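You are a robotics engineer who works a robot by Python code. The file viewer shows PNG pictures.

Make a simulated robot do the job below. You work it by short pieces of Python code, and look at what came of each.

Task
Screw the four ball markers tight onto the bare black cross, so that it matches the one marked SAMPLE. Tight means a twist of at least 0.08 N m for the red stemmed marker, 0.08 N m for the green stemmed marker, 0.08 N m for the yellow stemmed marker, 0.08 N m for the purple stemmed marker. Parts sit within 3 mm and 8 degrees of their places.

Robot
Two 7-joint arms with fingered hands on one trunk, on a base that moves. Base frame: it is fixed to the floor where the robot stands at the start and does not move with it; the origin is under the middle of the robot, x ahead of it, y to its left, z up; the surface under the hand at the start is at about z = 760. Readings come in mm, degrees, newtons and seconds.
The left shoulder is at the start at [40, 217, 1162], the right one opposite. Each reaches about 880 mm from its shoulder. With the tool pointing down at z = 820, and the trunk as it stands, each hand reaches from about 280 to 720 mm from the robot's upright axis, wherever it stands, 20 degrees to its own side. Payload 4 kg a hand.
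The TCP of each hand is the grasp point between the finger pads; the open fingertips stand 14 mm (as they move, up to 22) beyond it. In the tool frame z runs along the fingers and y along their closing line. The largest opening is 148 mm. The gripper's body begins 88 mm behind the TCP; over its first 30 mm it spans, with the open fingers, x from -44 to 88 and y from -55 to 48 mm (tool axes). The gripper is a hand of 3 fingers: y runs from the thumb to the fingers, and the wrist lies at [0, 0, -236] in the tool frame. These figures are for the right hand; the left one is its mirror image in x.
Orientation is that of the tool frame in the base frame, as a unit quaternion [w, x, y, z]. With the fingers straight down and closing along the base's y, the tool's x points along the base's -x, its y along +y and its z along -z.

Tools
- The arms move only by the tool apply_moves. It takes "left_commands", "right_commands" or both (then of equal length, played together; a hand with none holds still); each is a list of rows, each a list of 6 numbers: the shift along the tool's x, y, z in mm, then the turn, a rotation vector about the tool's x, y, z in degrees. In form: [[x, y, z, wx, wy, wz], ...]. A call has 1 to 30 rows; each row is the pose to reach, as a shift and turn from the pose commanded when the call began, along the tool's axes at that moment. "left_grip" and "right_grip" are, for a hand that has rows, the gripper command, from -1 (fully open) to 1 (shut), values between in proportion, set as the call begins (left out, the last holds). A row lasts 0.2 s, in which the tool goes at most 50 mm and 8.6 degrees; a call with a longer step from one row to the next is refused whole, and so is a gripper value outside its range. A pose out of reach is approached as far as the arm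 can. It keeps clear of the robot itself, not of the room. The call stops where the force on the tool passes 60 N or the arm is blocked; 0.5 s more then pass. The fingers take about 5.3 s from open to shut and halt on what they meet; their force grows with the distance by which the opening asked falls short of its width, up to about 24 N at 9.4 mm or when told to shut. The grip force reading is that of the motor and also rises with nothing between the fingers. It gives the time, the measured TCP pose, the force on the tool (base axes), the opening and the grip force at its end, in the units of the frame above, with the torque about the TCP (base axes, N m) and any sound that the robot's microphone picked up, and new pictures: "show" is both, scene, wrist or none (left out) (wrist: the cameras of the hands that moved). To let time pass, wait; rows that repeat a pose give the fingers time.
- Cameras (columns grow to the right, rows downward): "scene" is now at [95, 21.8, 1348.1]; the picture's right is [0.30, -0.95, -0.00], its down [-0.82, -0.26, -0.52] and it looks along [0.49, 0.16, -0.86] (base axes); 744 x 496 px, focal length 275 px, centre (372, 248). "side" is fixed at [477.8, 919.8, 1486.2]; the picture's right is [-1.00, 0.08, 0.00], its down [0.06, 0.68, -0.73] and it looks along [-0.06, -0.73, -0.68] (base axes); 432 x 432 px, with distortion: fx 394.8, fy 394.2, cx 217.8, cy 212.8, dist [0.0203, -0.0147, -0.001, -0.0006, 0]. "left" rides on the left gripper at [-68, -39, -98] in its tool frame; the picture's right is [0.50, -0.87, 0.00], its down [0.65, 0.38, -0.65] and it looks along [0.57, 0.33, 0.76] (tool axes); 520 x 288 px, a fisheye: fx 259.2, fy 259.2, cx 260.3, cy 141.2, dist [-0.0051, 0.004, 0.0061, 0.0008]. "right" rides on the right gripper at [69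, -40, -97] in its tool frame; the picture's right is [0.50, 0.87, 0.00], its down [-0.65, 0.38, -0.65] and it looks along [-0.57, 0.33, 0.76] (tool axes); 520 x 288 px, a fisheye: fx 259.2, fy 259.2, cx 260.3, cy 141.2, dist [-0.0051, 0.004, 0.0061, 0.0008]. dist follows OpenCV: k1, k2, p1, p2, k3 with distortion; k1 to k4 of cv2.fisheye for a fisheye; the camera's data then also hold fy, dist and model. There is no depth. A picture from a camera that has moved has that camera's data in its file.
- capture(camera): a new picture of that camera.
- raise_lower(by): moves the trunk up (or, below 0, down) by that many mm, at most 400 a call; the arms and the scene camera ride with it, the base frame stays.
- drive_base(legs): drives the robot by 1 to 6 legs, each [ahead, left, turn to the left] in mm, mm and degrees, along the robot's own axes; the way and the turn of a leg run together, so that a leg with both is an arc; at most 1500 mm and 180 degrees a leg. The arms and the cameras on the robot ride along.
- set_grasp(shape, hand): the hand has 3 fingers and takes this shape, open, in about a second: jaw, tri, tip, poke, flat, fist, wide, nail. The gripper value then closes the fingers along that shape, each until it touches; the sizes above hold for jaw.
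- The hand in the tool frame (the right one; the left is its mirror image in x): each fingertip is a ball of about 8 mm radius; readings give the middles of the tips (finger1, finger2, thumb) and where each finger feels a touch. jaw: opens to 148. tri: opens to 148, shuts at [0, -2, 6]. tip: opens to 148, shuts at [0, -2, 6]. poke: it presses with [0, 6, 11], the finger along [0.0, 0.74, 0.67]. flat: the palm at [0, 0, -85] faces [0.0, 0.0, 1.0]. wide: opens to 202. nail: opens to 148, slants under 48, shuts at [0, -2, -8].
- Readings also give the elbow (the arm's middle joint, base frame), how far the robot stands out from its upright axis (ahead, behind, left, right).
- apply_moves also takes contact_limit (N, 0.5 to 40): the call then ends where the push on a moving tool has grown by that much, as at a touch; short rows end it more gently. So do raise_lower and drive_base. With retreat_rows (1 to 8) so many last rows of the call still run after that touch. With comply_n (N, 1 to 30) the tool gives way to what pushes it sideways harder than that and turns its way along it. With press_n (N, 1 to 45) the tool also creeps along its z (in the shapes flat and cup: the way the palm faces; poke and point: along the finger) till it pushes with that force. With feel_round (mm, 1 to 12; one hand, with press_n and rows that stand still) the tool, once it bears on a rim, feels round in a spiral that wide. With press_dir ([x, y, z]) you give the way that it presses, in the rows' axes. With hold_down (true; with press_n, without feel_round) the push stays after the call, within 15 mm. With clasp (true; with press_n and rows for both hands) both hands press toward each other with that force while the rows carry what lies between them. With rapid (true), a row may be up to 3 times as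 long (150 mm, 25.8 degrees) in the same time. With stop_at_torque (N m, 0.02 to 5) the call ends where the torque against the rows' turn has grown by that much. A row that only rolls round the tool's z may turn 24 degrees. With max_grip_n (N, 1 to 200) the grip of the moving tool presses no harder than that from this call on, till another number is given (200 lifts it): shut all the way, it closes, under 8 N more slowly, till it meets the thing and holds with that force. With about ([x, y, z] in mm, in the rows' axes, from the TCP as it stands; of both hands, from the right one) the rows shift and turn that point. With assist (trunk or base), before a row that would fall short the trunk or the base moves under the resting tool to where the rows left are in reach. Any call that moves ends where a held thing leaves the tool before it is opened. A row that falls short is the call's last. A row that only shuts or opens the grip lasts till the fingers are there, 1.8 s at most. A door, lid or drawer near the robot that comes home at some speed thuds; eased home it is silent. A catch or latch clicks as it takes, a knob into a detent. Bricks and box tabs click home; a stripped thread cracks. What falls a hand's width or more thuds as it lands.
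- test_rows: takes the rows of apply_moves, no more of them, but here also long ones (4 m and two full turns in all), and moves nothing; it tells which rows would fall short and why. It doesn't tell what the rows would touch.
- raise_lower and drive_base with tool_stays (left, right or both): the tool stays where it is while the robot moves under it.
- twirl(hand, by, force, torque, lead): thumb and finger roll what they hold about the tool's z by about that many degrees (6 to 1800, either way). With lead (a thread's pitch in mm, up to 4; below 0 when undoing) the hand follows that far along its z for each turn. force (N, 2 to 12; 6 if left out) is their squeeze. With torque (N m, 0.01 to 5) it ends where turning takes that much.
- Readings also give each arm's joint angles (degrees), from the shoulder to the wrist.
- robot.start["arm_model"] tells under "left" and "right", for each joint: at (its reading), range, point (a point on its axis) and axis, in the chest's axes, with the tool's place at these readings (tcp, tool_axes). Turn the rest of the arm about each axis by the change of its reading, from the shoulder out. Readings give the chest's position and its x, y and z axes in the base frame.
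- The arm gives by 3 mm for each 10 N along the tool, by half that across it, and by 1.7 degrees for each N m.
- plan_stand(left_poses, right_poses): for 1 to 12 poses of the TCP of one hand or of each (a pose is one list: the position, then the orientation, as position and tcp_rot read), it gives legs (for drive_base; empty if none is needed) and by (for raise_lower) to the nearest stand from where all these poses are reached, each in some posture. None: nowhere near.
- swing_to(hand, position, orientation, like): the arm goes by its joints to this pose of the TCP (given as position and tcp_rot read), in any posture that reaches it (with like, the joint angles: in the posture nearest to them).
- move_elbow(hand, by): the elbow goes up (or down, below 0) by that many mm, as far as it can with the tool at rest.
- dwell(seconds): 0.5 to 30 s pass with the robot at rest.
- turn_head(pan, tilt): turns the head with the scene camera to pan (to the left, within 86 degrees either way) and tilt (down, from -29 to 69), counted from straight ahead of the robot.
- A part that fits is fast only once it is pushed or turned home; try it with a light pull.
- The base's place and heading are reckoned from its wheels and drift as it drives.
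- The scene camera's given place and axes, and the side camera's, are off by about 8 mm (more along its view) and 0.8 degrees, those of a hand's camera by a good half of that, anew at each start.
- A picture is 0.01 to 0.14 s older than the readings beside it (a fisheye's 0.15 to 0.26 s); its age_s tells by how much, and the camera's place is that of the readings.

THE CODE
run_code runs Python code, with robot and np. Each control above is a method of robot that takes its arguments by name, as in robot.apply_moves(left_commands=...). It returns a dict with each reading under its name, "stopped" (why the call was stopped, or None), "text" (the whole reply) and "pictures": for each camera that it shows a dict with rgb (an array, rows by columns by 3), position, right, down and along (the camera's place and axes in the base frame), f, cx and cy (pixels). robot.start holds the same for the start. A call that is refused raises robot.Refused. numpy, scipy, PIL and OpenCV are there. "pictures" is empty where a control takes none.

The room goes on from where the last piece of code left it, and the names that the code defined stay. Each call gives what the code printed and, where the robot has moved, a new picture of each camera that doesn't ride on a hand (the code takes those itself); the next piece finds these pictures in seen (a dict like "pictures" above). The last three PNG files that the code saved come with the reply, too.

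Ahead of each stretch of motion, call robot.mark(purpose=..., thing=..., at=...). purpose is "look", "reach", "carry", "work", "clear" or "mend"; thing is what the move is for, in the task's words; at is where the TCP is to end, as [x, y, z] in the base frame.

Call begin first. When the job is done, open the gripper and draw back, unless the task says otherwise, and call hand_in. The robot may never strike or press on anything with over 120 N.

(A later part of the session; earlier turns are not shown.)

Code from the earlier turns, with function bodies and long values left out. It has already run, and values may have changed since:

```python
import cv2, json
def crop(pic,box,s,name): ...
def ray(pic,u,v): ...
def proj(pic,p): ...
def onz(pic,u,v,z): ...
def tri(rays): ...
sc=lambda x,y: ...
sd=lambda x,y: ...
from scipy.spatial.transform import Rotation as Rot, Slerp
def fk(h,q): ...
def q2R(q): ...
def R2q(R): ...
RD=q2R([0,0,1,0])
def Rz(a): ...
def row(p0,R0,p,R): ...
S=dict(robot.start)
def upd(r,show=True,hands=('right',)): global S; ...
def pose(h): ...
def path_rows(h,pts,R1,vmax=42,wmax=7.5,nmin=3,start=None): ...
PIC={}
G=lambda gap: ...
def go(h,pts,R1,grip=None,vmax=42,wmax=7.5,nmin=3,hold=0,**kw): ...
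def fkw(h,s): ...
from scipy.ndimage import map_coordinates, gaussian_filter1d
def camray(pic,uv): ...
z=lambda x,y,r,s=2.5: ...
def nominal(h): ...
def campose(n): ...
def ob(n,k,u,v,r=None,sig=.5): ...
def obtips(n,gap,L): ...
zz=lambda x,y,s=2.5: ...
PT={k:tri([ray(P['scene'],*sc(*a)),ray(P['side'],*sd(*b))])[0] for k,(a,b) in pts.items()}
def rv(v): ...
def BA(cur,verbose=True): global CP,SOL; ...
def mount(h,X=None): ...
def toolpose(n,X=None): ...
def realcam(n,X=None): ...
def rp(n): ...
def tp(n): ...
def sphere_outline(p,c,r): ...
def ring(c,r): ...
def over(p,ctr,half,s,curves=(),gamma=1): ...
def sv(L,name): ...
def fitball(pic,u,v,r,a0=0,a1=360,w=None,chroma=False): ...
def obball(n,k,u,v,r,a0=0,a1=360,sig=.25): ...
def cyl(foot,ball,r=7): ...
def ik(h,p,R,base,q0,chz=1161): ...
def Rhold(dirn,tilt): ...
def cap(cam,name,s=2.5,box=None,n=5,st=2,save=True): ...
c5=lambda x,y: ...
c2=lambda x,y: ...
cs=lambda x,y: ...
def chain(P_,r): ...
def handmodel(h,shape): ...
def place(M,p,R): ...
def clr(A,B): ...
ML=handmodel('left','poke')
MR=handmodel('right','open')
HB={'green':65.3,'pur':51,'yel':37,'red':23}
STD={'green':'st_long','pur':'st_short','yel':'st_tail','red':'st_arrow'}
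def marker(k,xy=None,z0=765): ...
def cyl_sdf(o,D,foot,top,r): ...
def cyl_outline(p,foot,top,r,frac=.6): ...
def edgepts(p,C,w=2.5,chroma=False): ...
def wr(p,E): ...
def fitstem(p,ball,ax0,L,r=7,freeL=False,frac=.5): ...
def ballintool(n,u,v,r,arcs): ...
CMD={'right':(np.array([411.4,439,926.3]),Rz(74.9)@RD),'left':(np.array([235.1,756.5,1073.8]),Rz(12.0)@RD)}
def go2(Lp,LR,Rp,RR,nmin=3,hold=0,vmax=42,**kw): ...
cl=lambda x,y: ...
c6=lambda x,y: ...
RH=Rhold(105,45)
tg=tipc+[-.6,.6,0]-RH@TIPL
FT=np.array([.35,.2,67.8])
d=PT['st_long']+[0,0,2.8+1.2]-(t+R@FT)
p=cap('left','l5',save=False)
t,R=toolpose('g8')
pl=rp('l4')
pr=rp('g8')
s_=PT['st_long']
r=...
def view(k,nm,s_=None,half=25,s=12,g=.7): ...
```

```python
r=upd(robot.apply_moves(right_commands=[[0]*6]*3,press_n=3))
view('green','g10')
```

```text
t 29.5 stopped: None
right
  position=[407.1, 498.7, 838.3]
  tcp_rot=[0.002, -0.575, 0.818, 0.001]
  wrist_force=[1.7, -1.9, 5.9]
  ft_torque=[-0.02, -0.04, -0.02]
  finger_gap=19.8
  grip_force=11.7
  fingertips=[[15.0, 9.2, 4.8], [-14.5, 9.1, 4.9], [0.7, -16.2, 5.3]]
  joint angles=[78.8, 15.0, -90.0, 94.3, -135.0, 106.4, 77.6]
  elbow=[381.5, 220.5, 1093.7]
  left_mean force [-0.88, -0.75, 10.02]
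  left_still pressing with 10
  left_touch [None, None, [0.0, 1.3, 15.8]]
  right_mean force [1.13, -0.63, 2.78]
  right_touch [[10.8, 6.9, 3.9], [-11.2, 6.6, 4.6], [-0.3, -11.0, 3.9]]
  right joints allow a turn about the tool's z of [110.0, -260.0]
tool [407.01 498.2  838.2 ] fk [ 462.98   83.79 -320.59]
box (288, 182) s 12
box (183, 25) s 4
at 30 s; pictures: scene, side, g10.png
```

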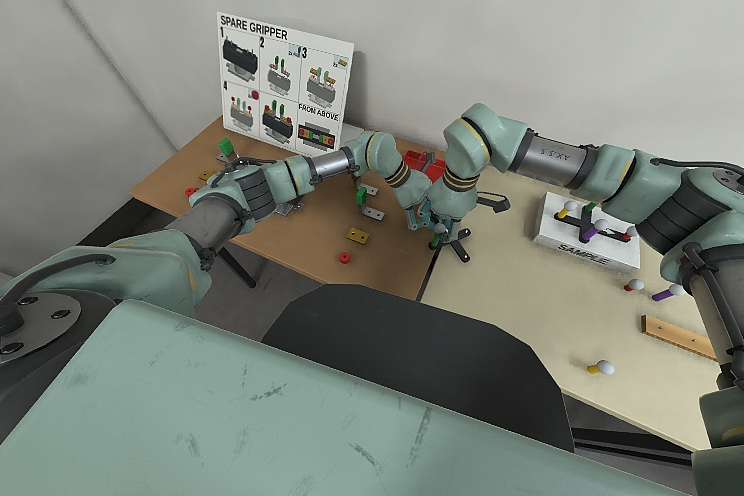

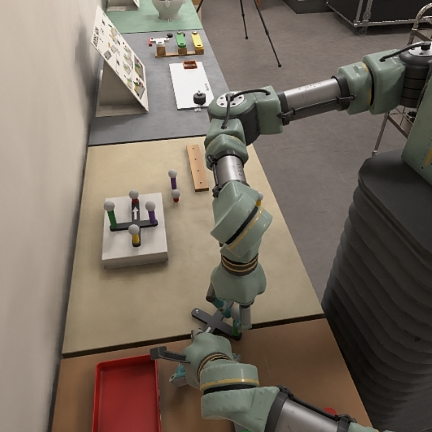

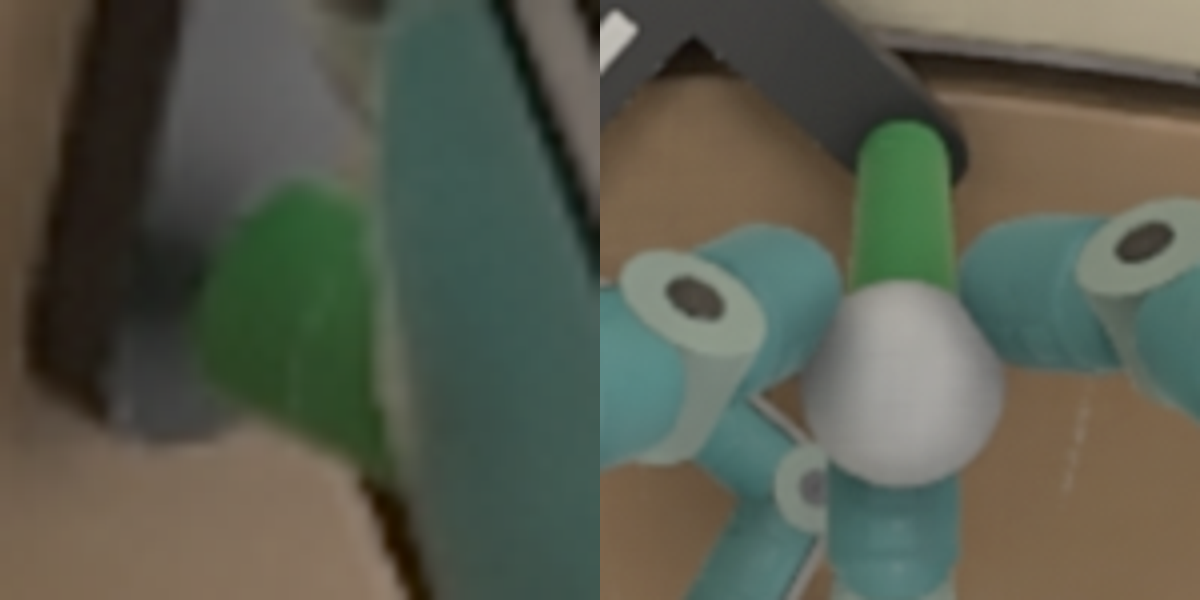

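```python
r=upd(robot.twirl(hand='right',by=360,force=6,torque=0.11,lead=1.0))
print(r['text'])
view('green','g11')
```

```text
t 52.4 stopped: None
right
  position=[406.7, 499.3, 836.8]
  tcp_rot=[-0.005, -0.572, 0.82, 0.0]
  wrist_force=[-0.7, -0.4, -0.4]
  ft_torque=[-0.01, 0.01, 0.04]
  finger_gap=28.9
  grip_force=0.0
  fingertips=[[19.9, 11.1, 6.7], [-20.1, 11.0, 6.9], [0.5, -23.3, 6.1]]
  joint angles=[82.2, 14.5, -95.1, 93.7, -128.9, 100.9, 80.9]
  elbow=[386.2, 223.1, 1108.6]
  left_mean force [0.19, -0.07, 9.93]
  left_still pressing with 10
  left_touch [None, None, [-0.1, 1.1, 14.2]]
  right_mean force [-0.1, 0.1, -1.17]
  fingers rolled 360.0
  strokes 4
time_s: 52.4
left_position: [485.0, 524.0, 779.5]
left_tcp_rot: [0.05, -0.119, 0.914, -0.385]
left_wrist_force: [1.0, 0.3, 9.6]
left_mean force: [0.19, -0.07, 9.93]
left_still pressing with: 10
left_ft_torque: [-0.1, -0.06, -0.02]
left_finger_gap: 0.1
left_grip_force: 0.0
left_shape: poke
left_fingertips: [[-16.9, 10.4, -31.9], [16.4, 9.3, -31.9], [0.6, 0.0, 6.4]]
left_touch: [-, -, [-0.1, 1.1, 14.2]]
left_joint angles: [56.1, 23.9, -68.9, 73.8, -102.8, 64.6, -72.3]
left_elbow: [193.4, 815.3, 979.8]
right_position: [406.7, 499.3, 836.8]
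right_tcp_rot: [-0.005, -0.572, 0.82, 0.0]
right_wrist_force: [-0.7, -0.4, -0.4]
right_mean force: [-0.1, 0.1, -1.17]
right_ft_torque: [-0.01, 0.01, 0.04]
right_finger_gap: 28.9
right_grip_force: 0.0
right_shape: tip
right_fingertips: [[19.9, 11.1, 6.7], [-20.1, 11.0, 6.9], [0.5, -23.3, 6.1]]
right_joint angles: [82.2, 14.5, -95.1, 93.7, -128.9, 100.9, 80.9]
right_elbow: [386.2, 223.1, 1108.6]
trunk travel left (down, up): [-333.0, 173.0]
robot x, y, heading: [-57.0, 413.6, 11.9]
stands out: [650.0, 276.0, 418.0, 339.0]
chest position: [-57.4, 415.5, 1161.6]
chest axes: [[0.9783, 0.2073, -0.004], [-0.2074, 0.9783, -0.0004], [0.0038, 0.0012, 1.0]]
head pan, tilt: [17.6, 58.6]
fingers rolled: 360.0
strokes: 4
tool [406.78 499.28 836.46] fk [ 461.43   83.98 -322.4 ]
box (288, 182) s 12
box (183, 25) s 4
at 52 s; pictures: scene, side, g11.png
```

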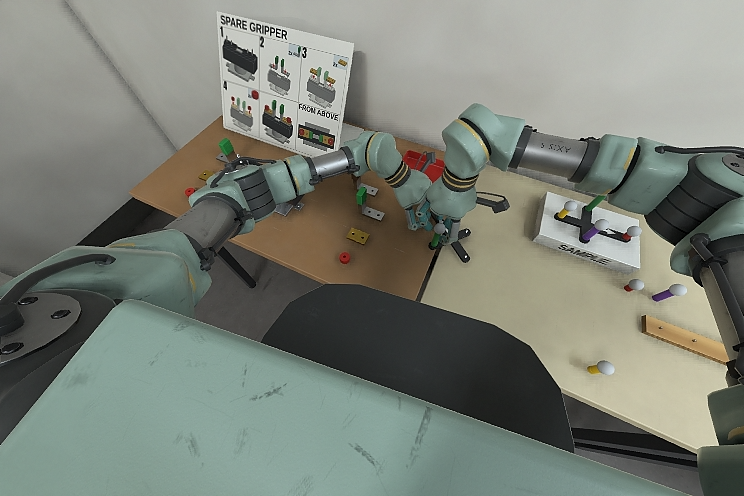

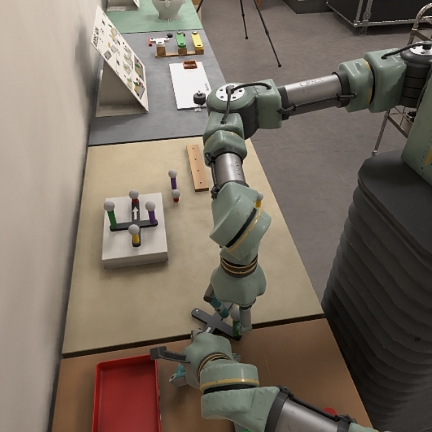

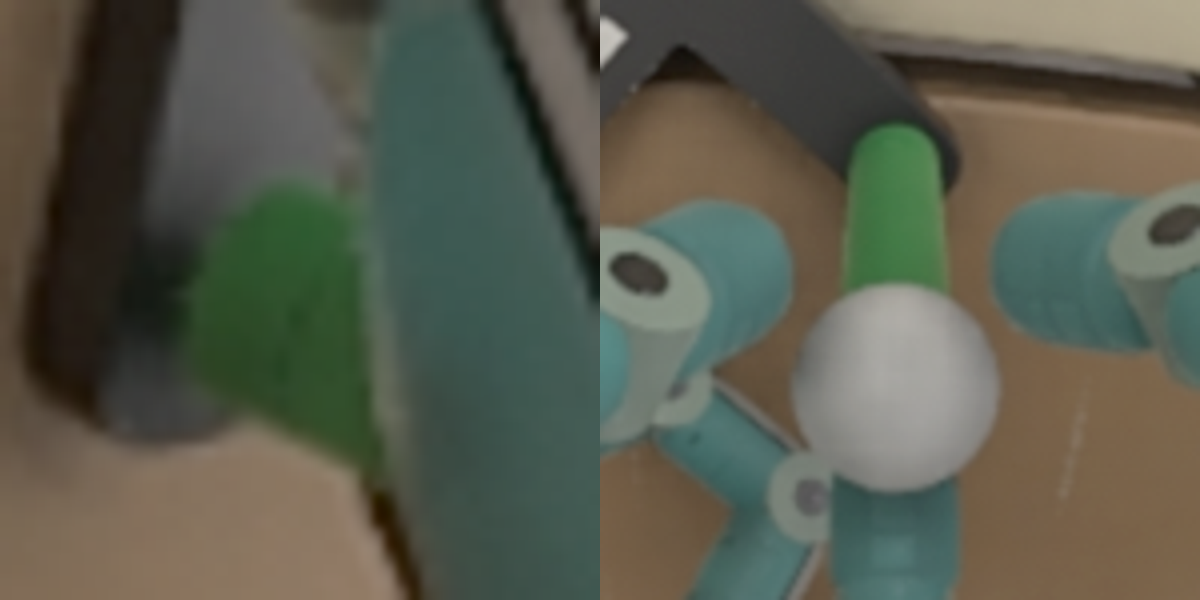

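```python
print(ballintool('rg11',256.5,121.3,26,[(-60,50),(130,240),(250,290),(65,125)]))
r=upd(robot.twirl(hand='right',by=1080,force=6,torque=0.12,lead=0.4))
print(r['text'][:200],'...',r['text'][-300:])
view('green','g12')
```

```text
ball px [256.44 121.42  26.03   0.1 ]
[ 0.09  0.46 -0.22]
t 111.9 stopped: None
right
  position=[406.4, 498.5, 829.7]
  tcp_rot=[-0.007, -0.564, 0.826, 0.0]
  wrist_force=[0.4, -0.1, -0.2]
  ft_torque=[0.02, -0.01, 0.02]
  finger_gap=29.8
  grip_force=0.1
  fingertips=[[19.9, 11.1, 6.7], [-18.7, 10.2, 6.0], [0.5, -23.3, 6.1]]
  joint angles=[85.6, 13.8, -101.2, 93.2, -122.8, 93.9, 85.4]
  elbow=[386.6, 226.2, 1130.2]
  left_mean force [0.11, -0.44, 10.42]
  left_still pressing with 10
  left_touch [None, None, [-0.3, 0.7, 14.5]]
  right_mean force [0.06, 0.04, -1.46]
  fingers rolled 1080.0
  strokes 8
time_s: 111.9
left_position: [485.0, 524.3, 779.5]
left_tcp_rot: [0.05, -0.119, 0.914, -0.385]
left_wrist_force: [0.7, -0.1, 10.1]
left_mean force: [0.11, -0.44, 10.42]
left_still pressing with: 10
le ... wn, up): [-333.0, 173.0]
robot x, y, heading: [-57.0, 413.6, 11.9]
stands out: [650.0, 276.0, 419.0, 338.0]
chest position: [-57.5, 415.6, 1161.6]
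chest axes: [[0.9783, 0.2073, -0.0039], [-0.2074, 0.9783, -0.0005], [0.0038, 0.0013, 1.0]]
head pan, tilt: [17.6, 58.6]
fingers rolled: 1080.0
strokes: 8
tool [406.38 498.9  829.77] fk [ 461.75   83.44 -328.77]
box (288, 181) s 12
box (183, 25) s 4
at 112 s; pictures: scene, side, g12.png
```

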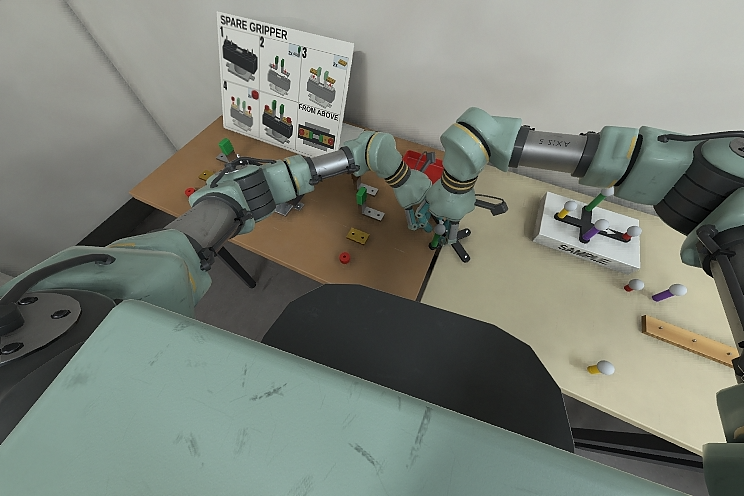

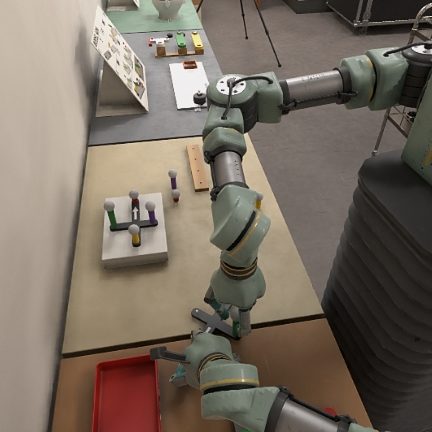

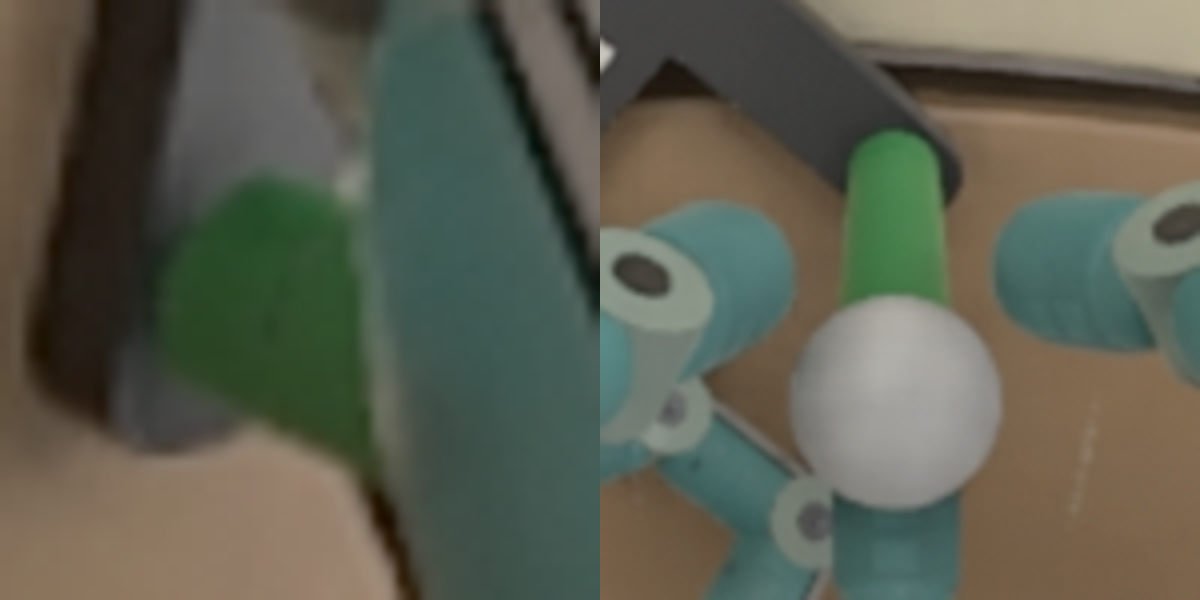

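```python
b=ballintool('rg12',256.7,125,26.5,[(-60,50),(130,240),(250,290),(65,125)]); t,R=toolpose('rg12'); print(b,t+R@b)
def shift(a,b,box):
    x0,y0,x1,y1=box
    f=lambda im:cv2.GaussianBlur(np.sqrt(im.astype(np.float32).mean(2)),(0,0),.7)
    A=f(a)[y0:y1,x0:x1]; W=np.array([[1,0,x0],[0,1,y0]],np.float32)
    cc,W=cv2.findTransformECC(A,f(b),W,cv2.MOTION_TRANSLATION,(3,100,1e-5),None,1); return W[:,2]-[x0,y0]
pl=rp('l4'); s_=PT['st_long']; L=[]
for n in ('l5','lg9','lg10','lg11','lg12'):
    sh=shift(PIC['l4']['rgb'],PIC[n]['rgb'],(286,170,302,222)); sh2=shift(PIC['l4']['rgb'],PIC[n]['rgb'],(305,55,345,110))
    e=pl['position']-s_; e[2]=0; e/=np.linalg.norm(e); hs=np.arange(-6,9,.05)
    U=proj(pl,[s_+e*7.1+[0,0,h-2.7] for h in hs])+sh; im=PIC[n]['rgb'].astype(float); gch=(im[:,:,1]-im[:,:,[0,2]].mean(2))
    pr=gaussian_filter1d(map_coordinates(gch,[U[:,1],U[:,0]],order=1),10,order=1)
    print(n,sh,sh2,'foot over cross',hs[pr.argmax()].round(2))
    q=dict(pl); q['rgb']=PIC[n]['rgb']; q['cx']=pl['cx']+float(sh[0]); q['cy']=pl['cy']+float(sh[1])
    if n in('l5','lg10','lg12'): L.append(over(q,proj(pl,s_),20,12,[ring(s_-[0,0,2.7],7.1),ring(s_-[0,0,2.7],11)],gamma=.6))
sv(L,'a.png')
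```

```text
ball px [256.33 125.15  26.73   0.14]
[ 0.53  0.19 -3.87] [406.06 498.51 833.64]
l5 [-1.71  1.09] [-1.79  1.34] foot over cross 8.0
box (292, 184) s 12
lg9 [-1.88  1.44] [-1.91  1.05] foot over cross 2.95
lg10 [-1.85  1.29] [-1.86  1.52] foot over cross 3.15
box (292, 184) s 12
lg11 [-2.13  1.9 ] [-1.97  1.77] foot over cross 2.15
lg12 [-1.64  1.56] [-1.86  1.15] foot over cross -0.35
box (292, 184) s 12
at 112 s; pictures: a.png
```

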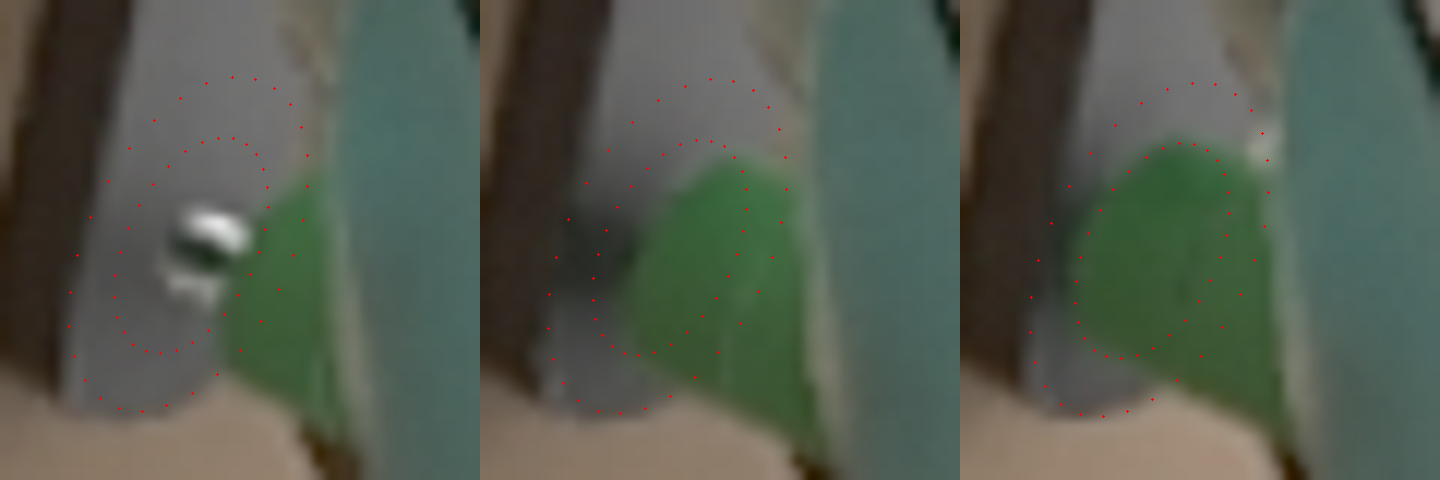

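```python
t,R=toolpose('rg12'); CMD['right']=(t,R)
robot.mark(purpose='work',thing='green stemmed marker',at=[407,498.6,841])
go('right',[t+R@b+[.4,0,7.3]],Rz(70)@RD,nmin=2)
r=upd(robot.twirl(hand='right',by=400,force=8,torque=0.12,lead=0.8))
print(r['text'][:200],'...',r['text'][-200:])
view('green','g13')
```

```text
t 112.9 stopped: None
right
  position=[407.3, 498.8, 842.5]
  tcp_rot=[-0.001, -0.574, 0.819, -0.002]
  wrist_force=[-0.7, -0.9, 0.0]
  ft_torque=[0.03, 0.04, 0.0]
  finger_gap=29.4
  grip_force=0.0
  fingertips=[[19.9, 11.1, 6.7], [-18.7, 10.2, 6.0], [0.5, -23.3, 6.1]]
  joint angles=[86.9, 14.2, -100.9, 94.4, -122.4, 94.4, 84.5]
  elbow=[388.6, 227.6, 1134.8]
  left_still pressing with 10
  left_touch [None, None, [-0.3, 0.8, 15.0]]
  right joints allow a turn about the tool's z of [110.0, -260.0]
  meas-cmd [0.84 0.29 1.56] [-0.25 -0.04  0.05]
t 123.9 stopped: the twist at the wrist rose to the torque asked for
right
  position=[407.0, 498.4, 840.8]
  tcp_rot=[0.001, -0.173, 0.985, -0.002]
  wrist_force=[-0.2, -0.1, 0.4]
  ft_torque=[0.04, -0.03, -0.02]
  finger_gap=31.1
  grip_force=0.0
  fingertips=[[19.9, 11.1, 6.7], [-20.4, 12.9, 5.7], [-0.2, -24.3, 6.5]]
  joint angles=[82.1, 14.9, -94.2, 94.7, -130.2, 102.1, 130.7]
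  elbow=[383.8, 218.9, 1109.8]
  left_mean force [0.05, -0.41, 10.07]
  left_still pressing with 10
  left_touch [None, None, [0.2, 0.8, 14.6]]
  right_mean force [-0.07, 0.02, 0.44]
  fingers rolled 32.0
  strokes 2
time_s: 123.9
left_position: [485.0, 524.1, 779.5]
left_tcp_rot: [0.05, -0.119, 0.914, -0.385]
left_wrist_force: [0.1, -0.9, 10.2]
left_mean force: [0.05, -0.41, 10.07]
left_still pressing with: 10
le ... [[0.9783, 0.2073, -0.0039], [-0.2073, 0.9783, -0.0005], [0.0037, 0.0013, 1.0]]
head pan, tilt: [17.6, 58.6]
fingers rolled: 32.0
strokes: 2
stopped: the twist at the wrist rose to the torque asked for
tool [406.9  498.77 841.39] fk [ 461.81   82.55 -317.89]
box (288, 182) s 12
box (183, 25) s 4
at 124 s; pictures: scene, side, g13.png
```

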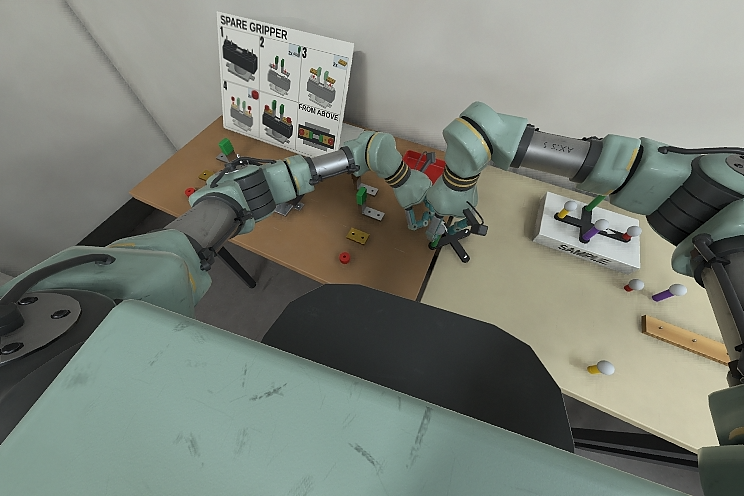

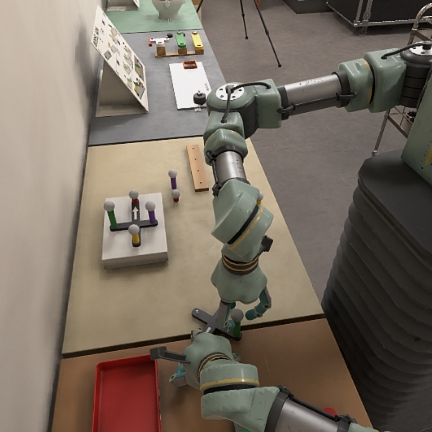

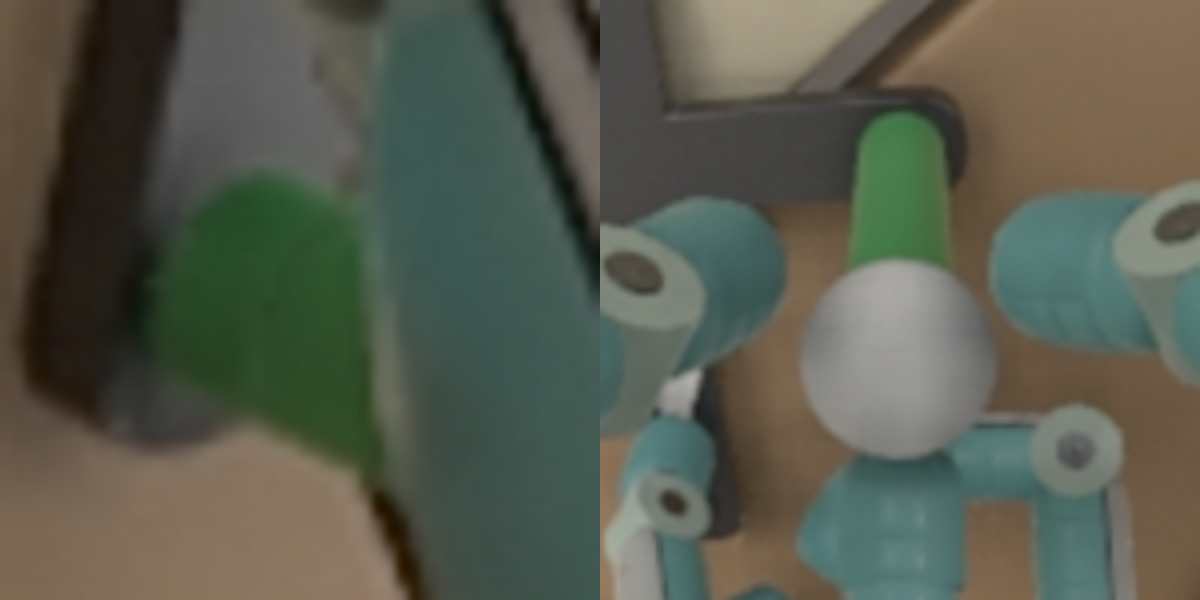

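```python
rows=[[0]*6]*2+[[0,0,0,0,0,1.5*i] for i in range(1,15)]
r=upd(robot.apply_moves(right_commands=rows,right_grip=1,max_grip_n=16,stop_at_torque=0.11))
T=[r['right_ft_torque']]
r=upd(robot.dwell(seconds=.5),False); T.append(r['right_ft_torque']); print(T,[ (k,v) for k,v in r.items() if 'mean' in k or 'sound' in k])
yaw=lambda R:Rot.from_matrix(R@RD.T).as_rotvec(degrees=True)
print(yaw(toolpose('rg13')[1]),yaw(pose('right')[1]))
view('green','g14')
```

```text
t 127.0 stopped: stopped in row 8 (right hand): the torque grew by the amount asked; the commanded pose is now the measured one
right
  position=[406.6, 498.9, 839.5]
  tcp_rot=[-0.001, -0.114, 0.993, -0.003]
  wrist_force=[0.2, -0.1, -0.4]
  ft_torque=[-0.04, 0.01, 0.11]
  finger_gap=22.3
  grip_force=15.4
  fingertips=[[16.4, 8.2, 5.4], [-14.6, 9.6, 4.5], [0.3, -17.0, 4.1]]
  joint angles=[81.4, 14.7, -93.3, 94.4, -131.3, 103.4, 136.9]
  elbow=[384.8, 220.6, 1104.7]
  left_still pressing with 10
  left_touch [None, None, [0.3, 1.2, 15.2]]
  right_touch [[12.1, 5.9, 5.0], [-10.6, 7.9, 4.6], [-0.6, -12.0, 4.5]]
  right joints allow a turn about the tool's z of [60.0, -320.0]
  stopped in row 8 (right hand) the torque grew by the amount asked; the commanded pose is now the measured one
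[[-0.04, 0.01, 0.11], [-0.01, -0.01, 0.16]] [('left_mean force', [0.07, -0.08, 10.15]), ('right_mean force', [0.49, 0.46, 0.0])]
[-0.24 -0.08 19.98] [-0.34  0.11 13.21]
tool [406.49 498.81 840.36] fk [ 461.57   83.2  -318.57]
box (288, 181) s 12
box (183, 25) s 4
at 128 s; pictures: scene, side, g14.png
```

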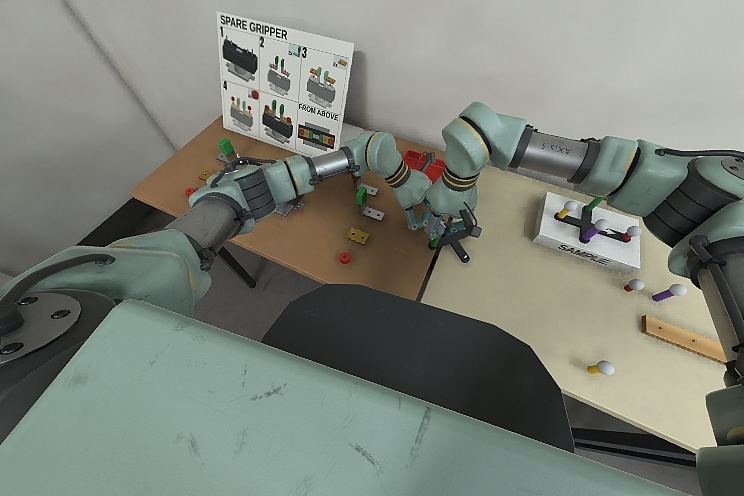

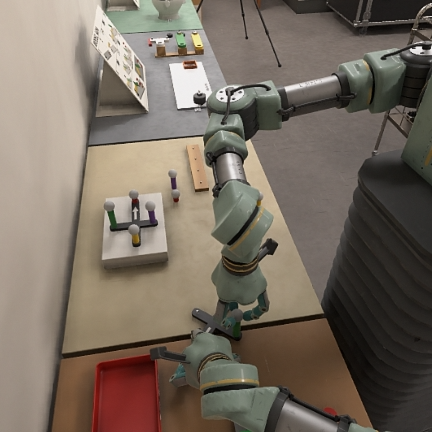

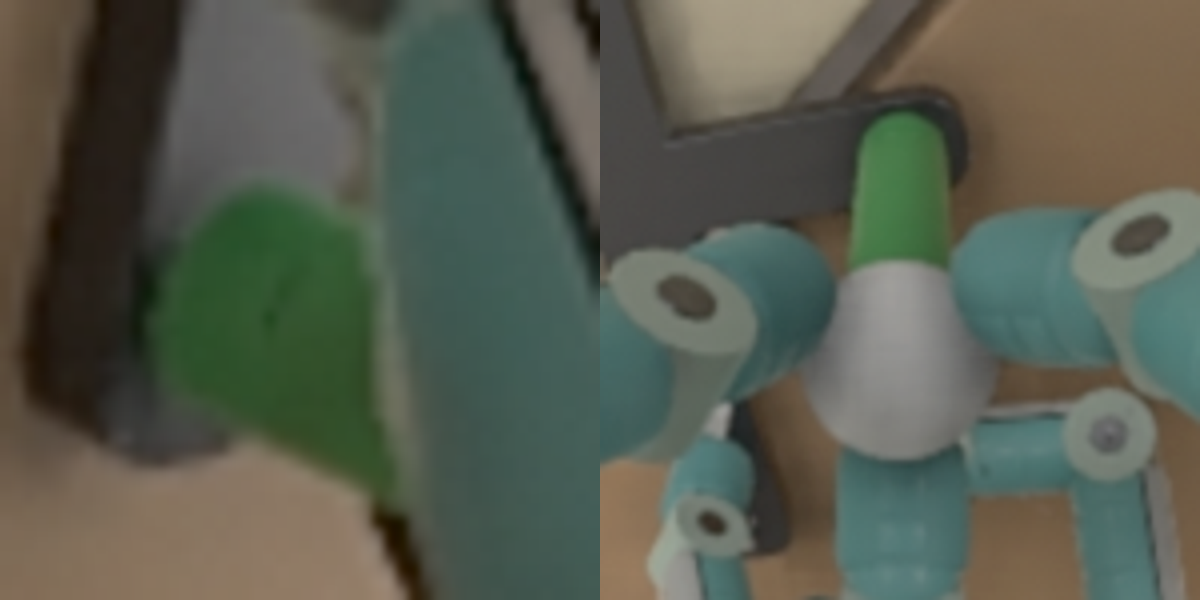

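```python
A=place(ML,*pose('left'))
for k in ('yel','pur'):
    print(k,[clr(A,place(MR,[*PT[STD[k]][:2],768+HB[k]+5],Rz(ps)@RD)) for ps in range(-60,241,20)],[clr(marker('green',z0=768),place(MR,[*PT[STD[k]][:2],768+HB[k]+5],Rz(ps)@RD)) for ps in range(0,121,15)])
CMD['right']=toolpose('rg14'); c=CMD['right'][0]
RY=Rz(70)@RD; hov=PT['yel']*[1,1,0]+[0,0,850]
W=[c+[0,-3,75],[395,330,925],hov+[8,25,45],hov]
tt=robot.test_rows(right_commands=path_rows('right',W,RY,start=CMD['right']))['text']; print(tt); assert tt.startswith('every')
robot.mark(purpose='clear',thing='green stemmed marker',at=c.tolist())
upd(robot.apply_moves(right_commands=[[0]*6],right_grip=G(39)))
robot.mark(purpose='reach',thing='yellow stemmed marker',at=(PT['yel']+[0,0,6]).tolist())
go('right',W,RY)
cap('right','y1')
```

```text
yel [64, 81, 73, 58, 49, 52, 64, 81, 73, 58, 49, 52, 64, 54, 46, 57] [44, 37, 24, 12, 6, 8, 17, 30, 44]
pur [17, 24, 37, 48, 35, 22, 17, 24, 37, 48, 35, 22, 17, 24, 37, 30] [26, 32, 42, 54, 55, 43, 32, 26, 26]
every row is in reach
right fingertips at the last pose, as now bent (base frame): [[287.0, 107.0, 844.0], [295.0, 137.0, 844.0], [316.0, 114.0, 844.0]]
t 128.8 stopped: None
right
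  position=[406.4, 498.8, 839.6]
  tcp_rot=[0.0, -0.113, 0.994, -0.003]
  wrist_force=[0.8, 0.0, 0.1]
  ft_torque=[-0.02, 0.03, 0.0]
  finger_gap=40.4
  grip_force=0.1
  fingertips=[[23.7, 12.5, 5.3], [-22.6, 13.6, 5.0], [0.1, -27.1, 4.9]]
  joint angles=[81.4, 14.7, -93.3, 94.5, -131.4, 103.4, 137.1]
  elbow=[385.0, 220.2, 1104.6]
  left_mean force [-0.1, -0.62, 10.13]
  left_still pressing with 10
  left_touch [None, None, [-0.2, 1.5, 14.4]]
  right_mean force [0.37, 0.24, -0.03]
  right joints allow a turn about the tool's z of [60.0, -320.0]
t 133.3 stopped: None
right
  position=[299.8, 120.0, 847.8]
  tcp_rot=[0.002, -0.571, 0.821, 0.003]
  wrist_force=[0.1, 0.1, 0.0]
  ft_torque=[0.01, 0.0, 0.02]
  finger_gap=40.2
  grip_force=0.0
  fingertips=[[24.0, 14.5, 6.4], [-22.6, 13.6, 5.0], [0.1, -27.1, 4.9]]
  joint angles=[88.0, 82.0, -106.3, 137.7, -131.7, 92.8, 61.9]
  elbow=[173.6, -122.4, 1150.6]
  left_still pressing with 10
  left_touch [None, None, [0.1, 1.4, 14.6]]
  right joints allow a turn about the tool's z of [110.0, -240.0]
  meas-cmd [-0.81  1.44 -2.2 ] [ 0.41  0.01 -0.36]
at 133 s; pictures: scene, side, y1.png
```

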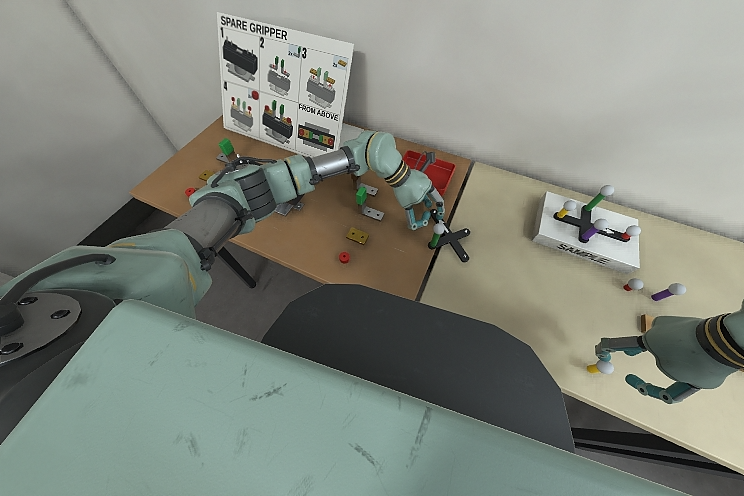

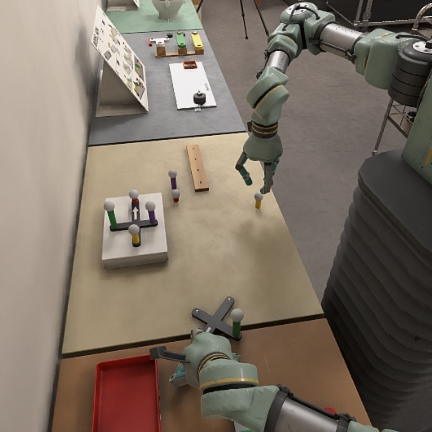

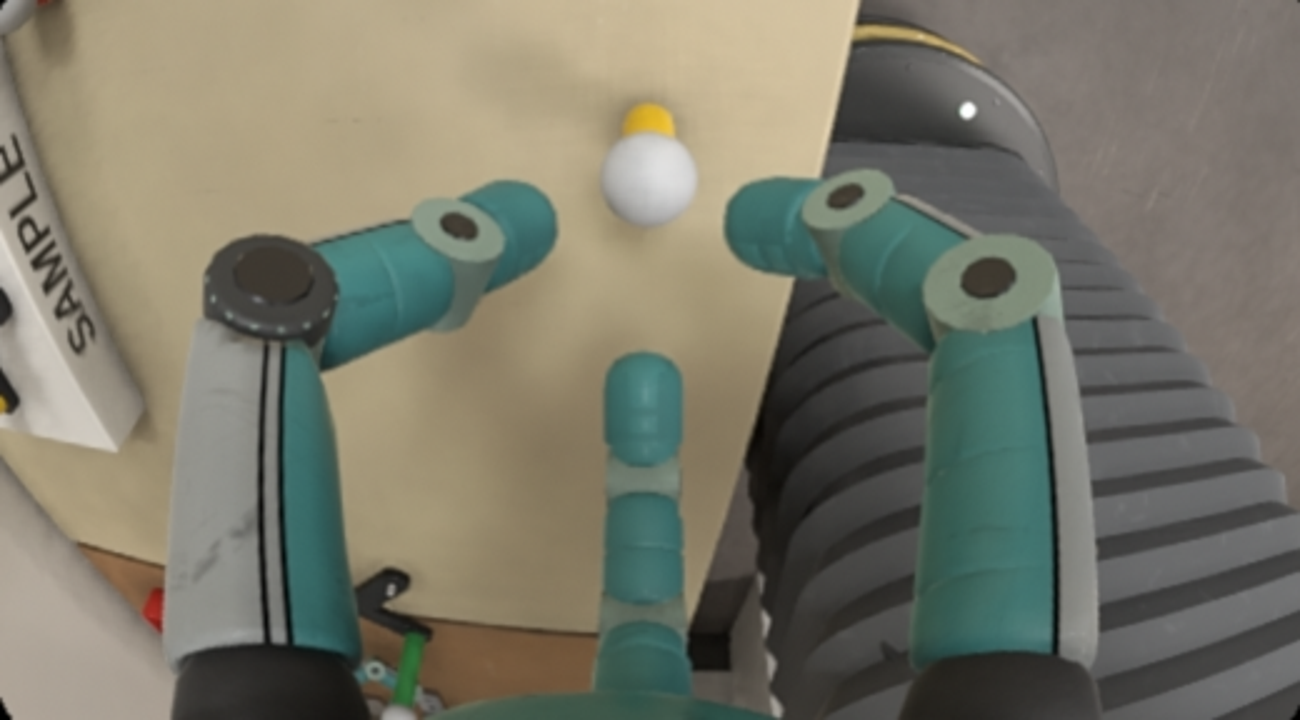

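```python
ARC=[(-55,235)]
obball('y1','yel',*z(649,179,47),ARC)
BA(2,False)
t,R=toolpose('y1'); print(PT['yel'],R.T@(PT['yel']-t),ballintool('y1',*z(649,179,47),ARC))
BT=np.array([-.2,1.2,6.8])
d=PT['yel']-(t+R@BT); print(d); assert np.linalg.norm(d[:2])<5 and -47<d[2]<-40
RYc=RY@R.T@CMD['right'][1]
go('right',[CMD['right'][0]+d*[1,1,.5],CMD['right'][0]+d],RYc,grip=G(34),vmax=16,nmin=4)
cap('right','y2',6,(176,30,336,190)); print(ballintool('y2',257.5,114,25,[(-55,65),(110,235)]))
```

```text
y1 yel [259.    71.04  19.21   0.06]
cost 35.78462548202829 352
ball px [259.    71.04  19.21   0.06]
[299.03 117.58 797.82] [ 3.    0.09 50.44] [ 2.58  0.37 51.54]
[ -0.06  -3.14 -43.66]
t 134.6 stopped: None
right
  position=[299.7, 117.7, 805.8]
  tcp_rot=[0.0, -0.575, 0.818, -0.002]
  wrist_force=[-0.4, -0.3, 0.5]
  ft_torque=[-0.04, 0.02, 0.01]
  finger_gap=32.9
  grip_force=0.0
  fingertips=[[21.8, 12.1, 5.7], [-20.6, 12.0, 6.5], [-0.4, -25.0, 5.6]]
  joint angles=[85.0, 79.8, -113.1, 134.8, -136.0, 84.5, 66.2]
  elbow=[185.0, -115.3, 1142.5]
  left_still pressing with 10
  left_touch [None, None, [-0.3, -0.1, 14.9]]
  right joints allow a turn about the tool's z of [110.0, -240.0]
  meas-cmd [-0.85  2.28 -0.54] [ 0.13 -0.15 -0.13]
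ball px [256.14 114.04  24.48   0.08]
[-1.14  0.9   7.85]
at 135 s; pictures: scene, side, y2.png
```

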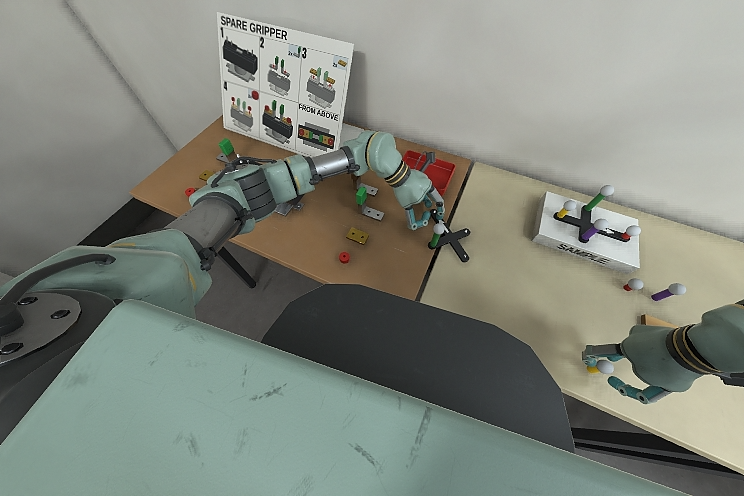

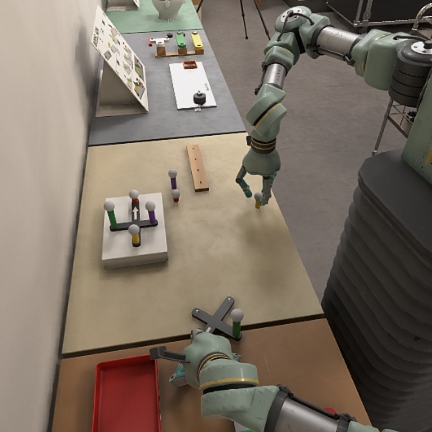

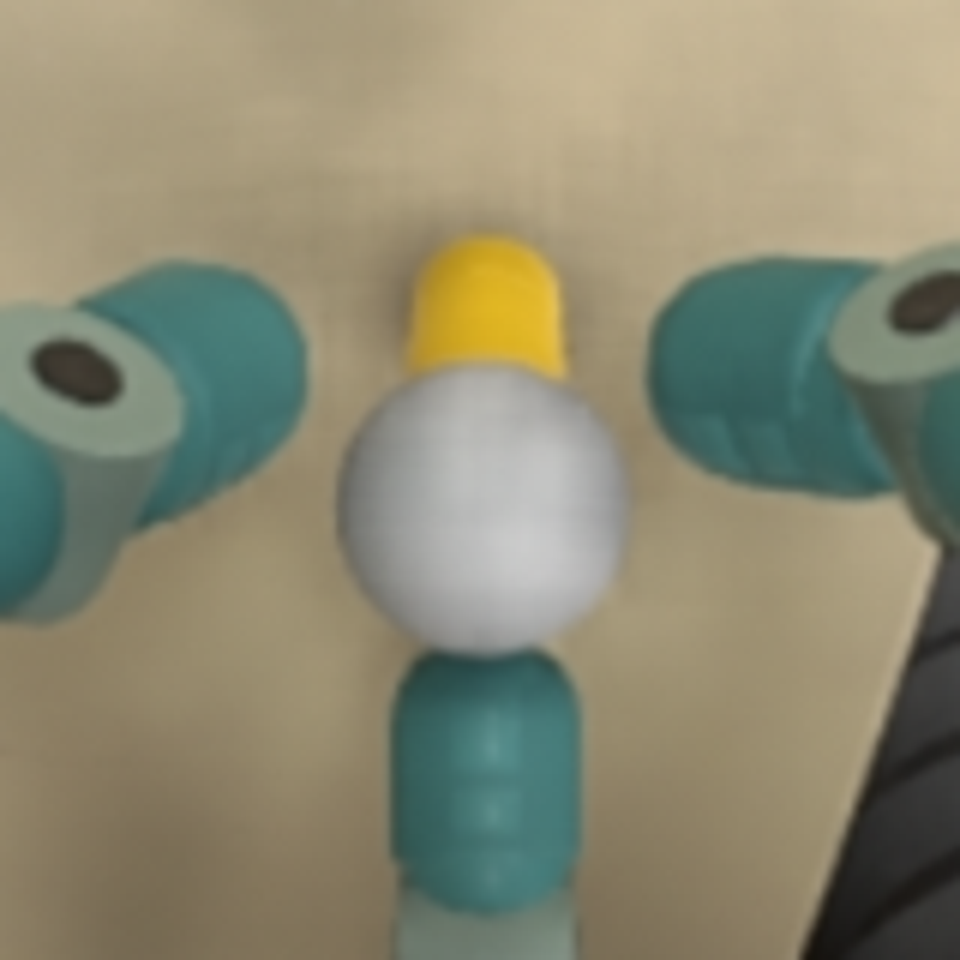

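```python
upd(robot.apply_moves(right_commands=[[0]*6]*2,right_grip=1,max_grip_n=12))
HB.update(yel=37.5,pur=51.5,red=23.5,green=65.5)
GARC=[(5,50),(140,175),(255,285),(65,125)]
def inhand(n,k,u=258.5,v=117):
    b=ballintool(n,u,v,25,GARC); ft,x,e=fitstem(tp(n),b,[0,-.02,1],HB[k],frac=.4); print('ball',b,'foot',ft,x,e)
    p=tp(n); sv([over(p,(258,100),60,7,[sphere_outline(p,b,12.45),cyl_outline(p,ft,b,x[2])])],'a.png'); return b,ft
cap('right','y3',save=False); b,ft=inhand('y3','yel')
```

```text
t 135.9 stopped: None
right
  position=[299.6, 117.4, 805.7]
  tcp_rot=[0.0, -0.574, 0.819, -0.003]
  wrist_force=[-0.3, 0.2, 0.6]
  ft_torque=[0.0, 0.01, -0.04]
  finger_gap=21.5
  grip_force=11.9
  fingertips=[[16.0, 8.9, 6.1], [-15.6, 8.6, 6.0], [-0.1, -17.5, 6.3]]
  joint angles=[85.0, 79.9, -113.0, 134.8, -136.0, 84.5, 66.2]
  elbow=[185.0, -115.3, 1142.5]
  left_mean force [-1.49, 1.25, 10.15]
  left_still pressing with 10
  left_touch [None, None, [-0.2, 0.7, 15.0]]
  right_mean force [-0.09, -0.06, 0.51]
  right_touch [[10.7, 6.2, 5.7], [-10.1, 5.9, 6.3], [-0.3, -13.1, 4.7]]
  right joints allow a turn about the tool's z of [110.0, -240.0]
ball px [255.36 112.83  24.95   0.16]
ball [ 0.33 -0.35  6.18] foot [ 0.37  0.9  43.66] [ 0.04  2.    7.5  37.5 ] 0.04710964637180215
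box (198, 40) s 7
at 136 s; pictures: scene, side, a.png
```

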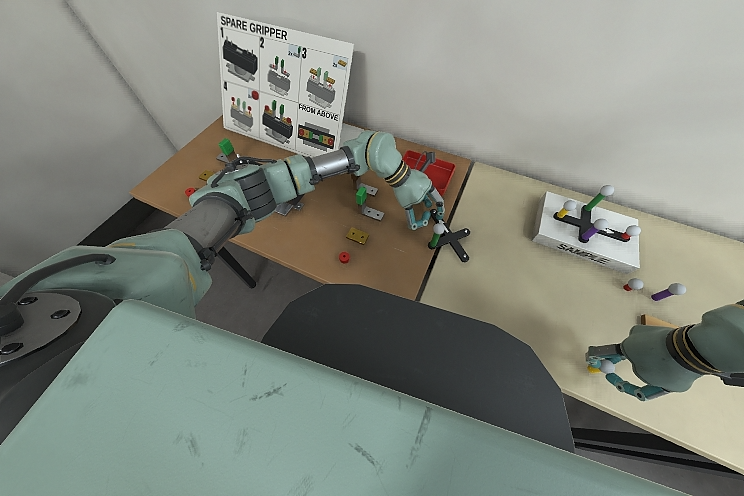

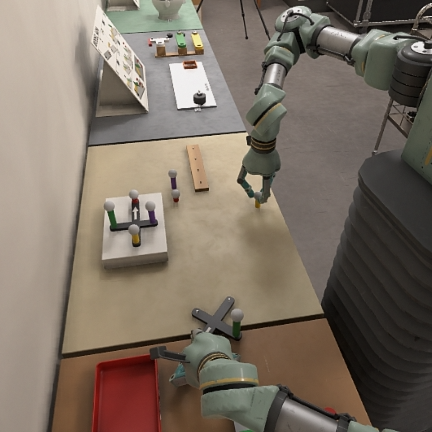

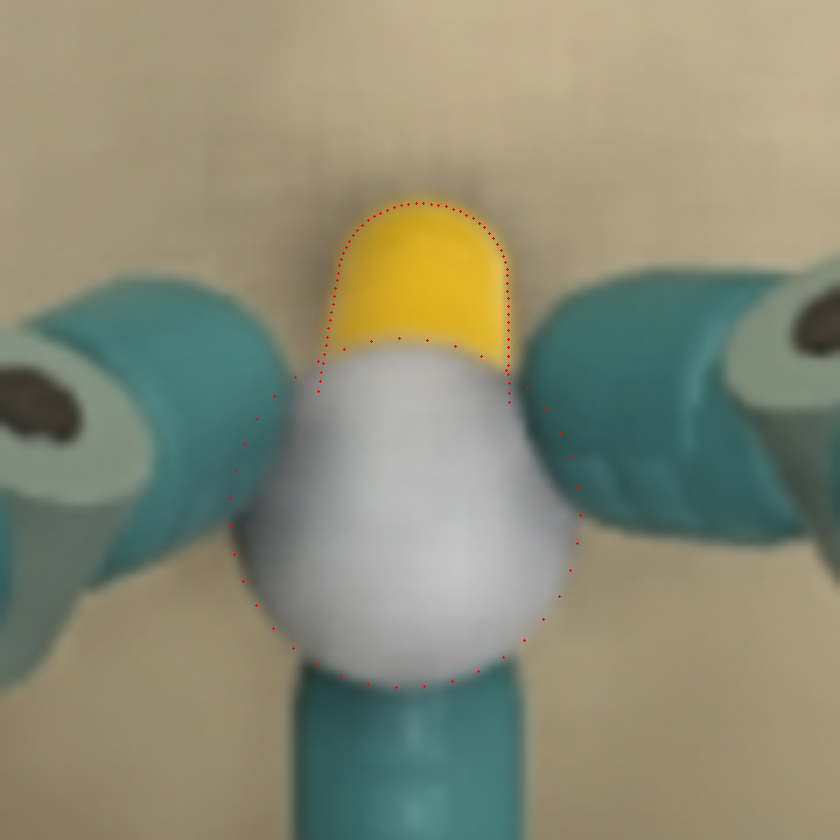

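```python
CMD['right']=toolpose('y3'); c=CMD['right'][0]; s_=PT['st_tail']; RI=Rz(115)@RD
hov=np.r_[s_[:2],842]-RI@[0,1.1,0]
W=[c+[3,6,70],[385,340,895],hov+[-4,-15,35],hov]
tt=robot.test_rows(right_commands=path_rows('right',W,RI,start=CMD['right']))['text']; print(tt); assert tt.startswith('every')
robot.mark(purpose='carry',thing='yellow stemmed marker',at=[*map(float,s_[:2]),815])
go('right',W,RI)
cap('left','ly4'); cap('right','y4',8,(178,0,338,150)); b,ft=inhand('y4','yel',255.5,113)
```

```text
every row is in reach
right fingertips at the last pose, as now bent (base frame): [[412.0, 401.0, 836.0], [399.0, 429.0, 836.0], [429.0, 427.0, 837.0]]
t 139.5 stopped: None
right
  position=[413.8, 419.0, 842.6]
  tcp_rot=[0.0, 0.843, -0.537, 0.001]
  wrist_force=[-0.2, 0.4, -0.6]
  ft_torque=[-0.01, -0.02, -0.02]
  finger_gap=21.2
  grip_force=11.4
  fingertips=[[15.8, 8.9, 6.4], [-14.8, 7.8, 5.4], [-0.1, -17.5, 6.3]]
  joint angles=[89.0, 26.2, -104.0, 104.6, -122.0, 91.0, 39.1]
  elbow=[383.2, 148.4, 1148.9]
  left_still pressing with 10
  left_touch [None, None, [0.3, 1.2, 15.4]]
  right_touch [[10.5, 6.0, 6.4], [-11.0, 5.7, 6.4], [-0.1, -13.3, 5.9]]
  right joints allow a turn about the tool's z of [160.0, -220.0]
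  meas-cmd [-0.08 -0.85  0.6 ] [-0.06 -0.1   0.  ]
ball px [255.27 113.27  25.04   0.16]
ball [ 0.39 -0.43  5.67] foot [ 0.14  0.86 43.15] [-0.25  2.04  7.51 37.5 ] 0.05722745693178515
box (198, 40) s 7
at 140 s; pictures: scene, side, ly4.png, y4.png, a.png
```

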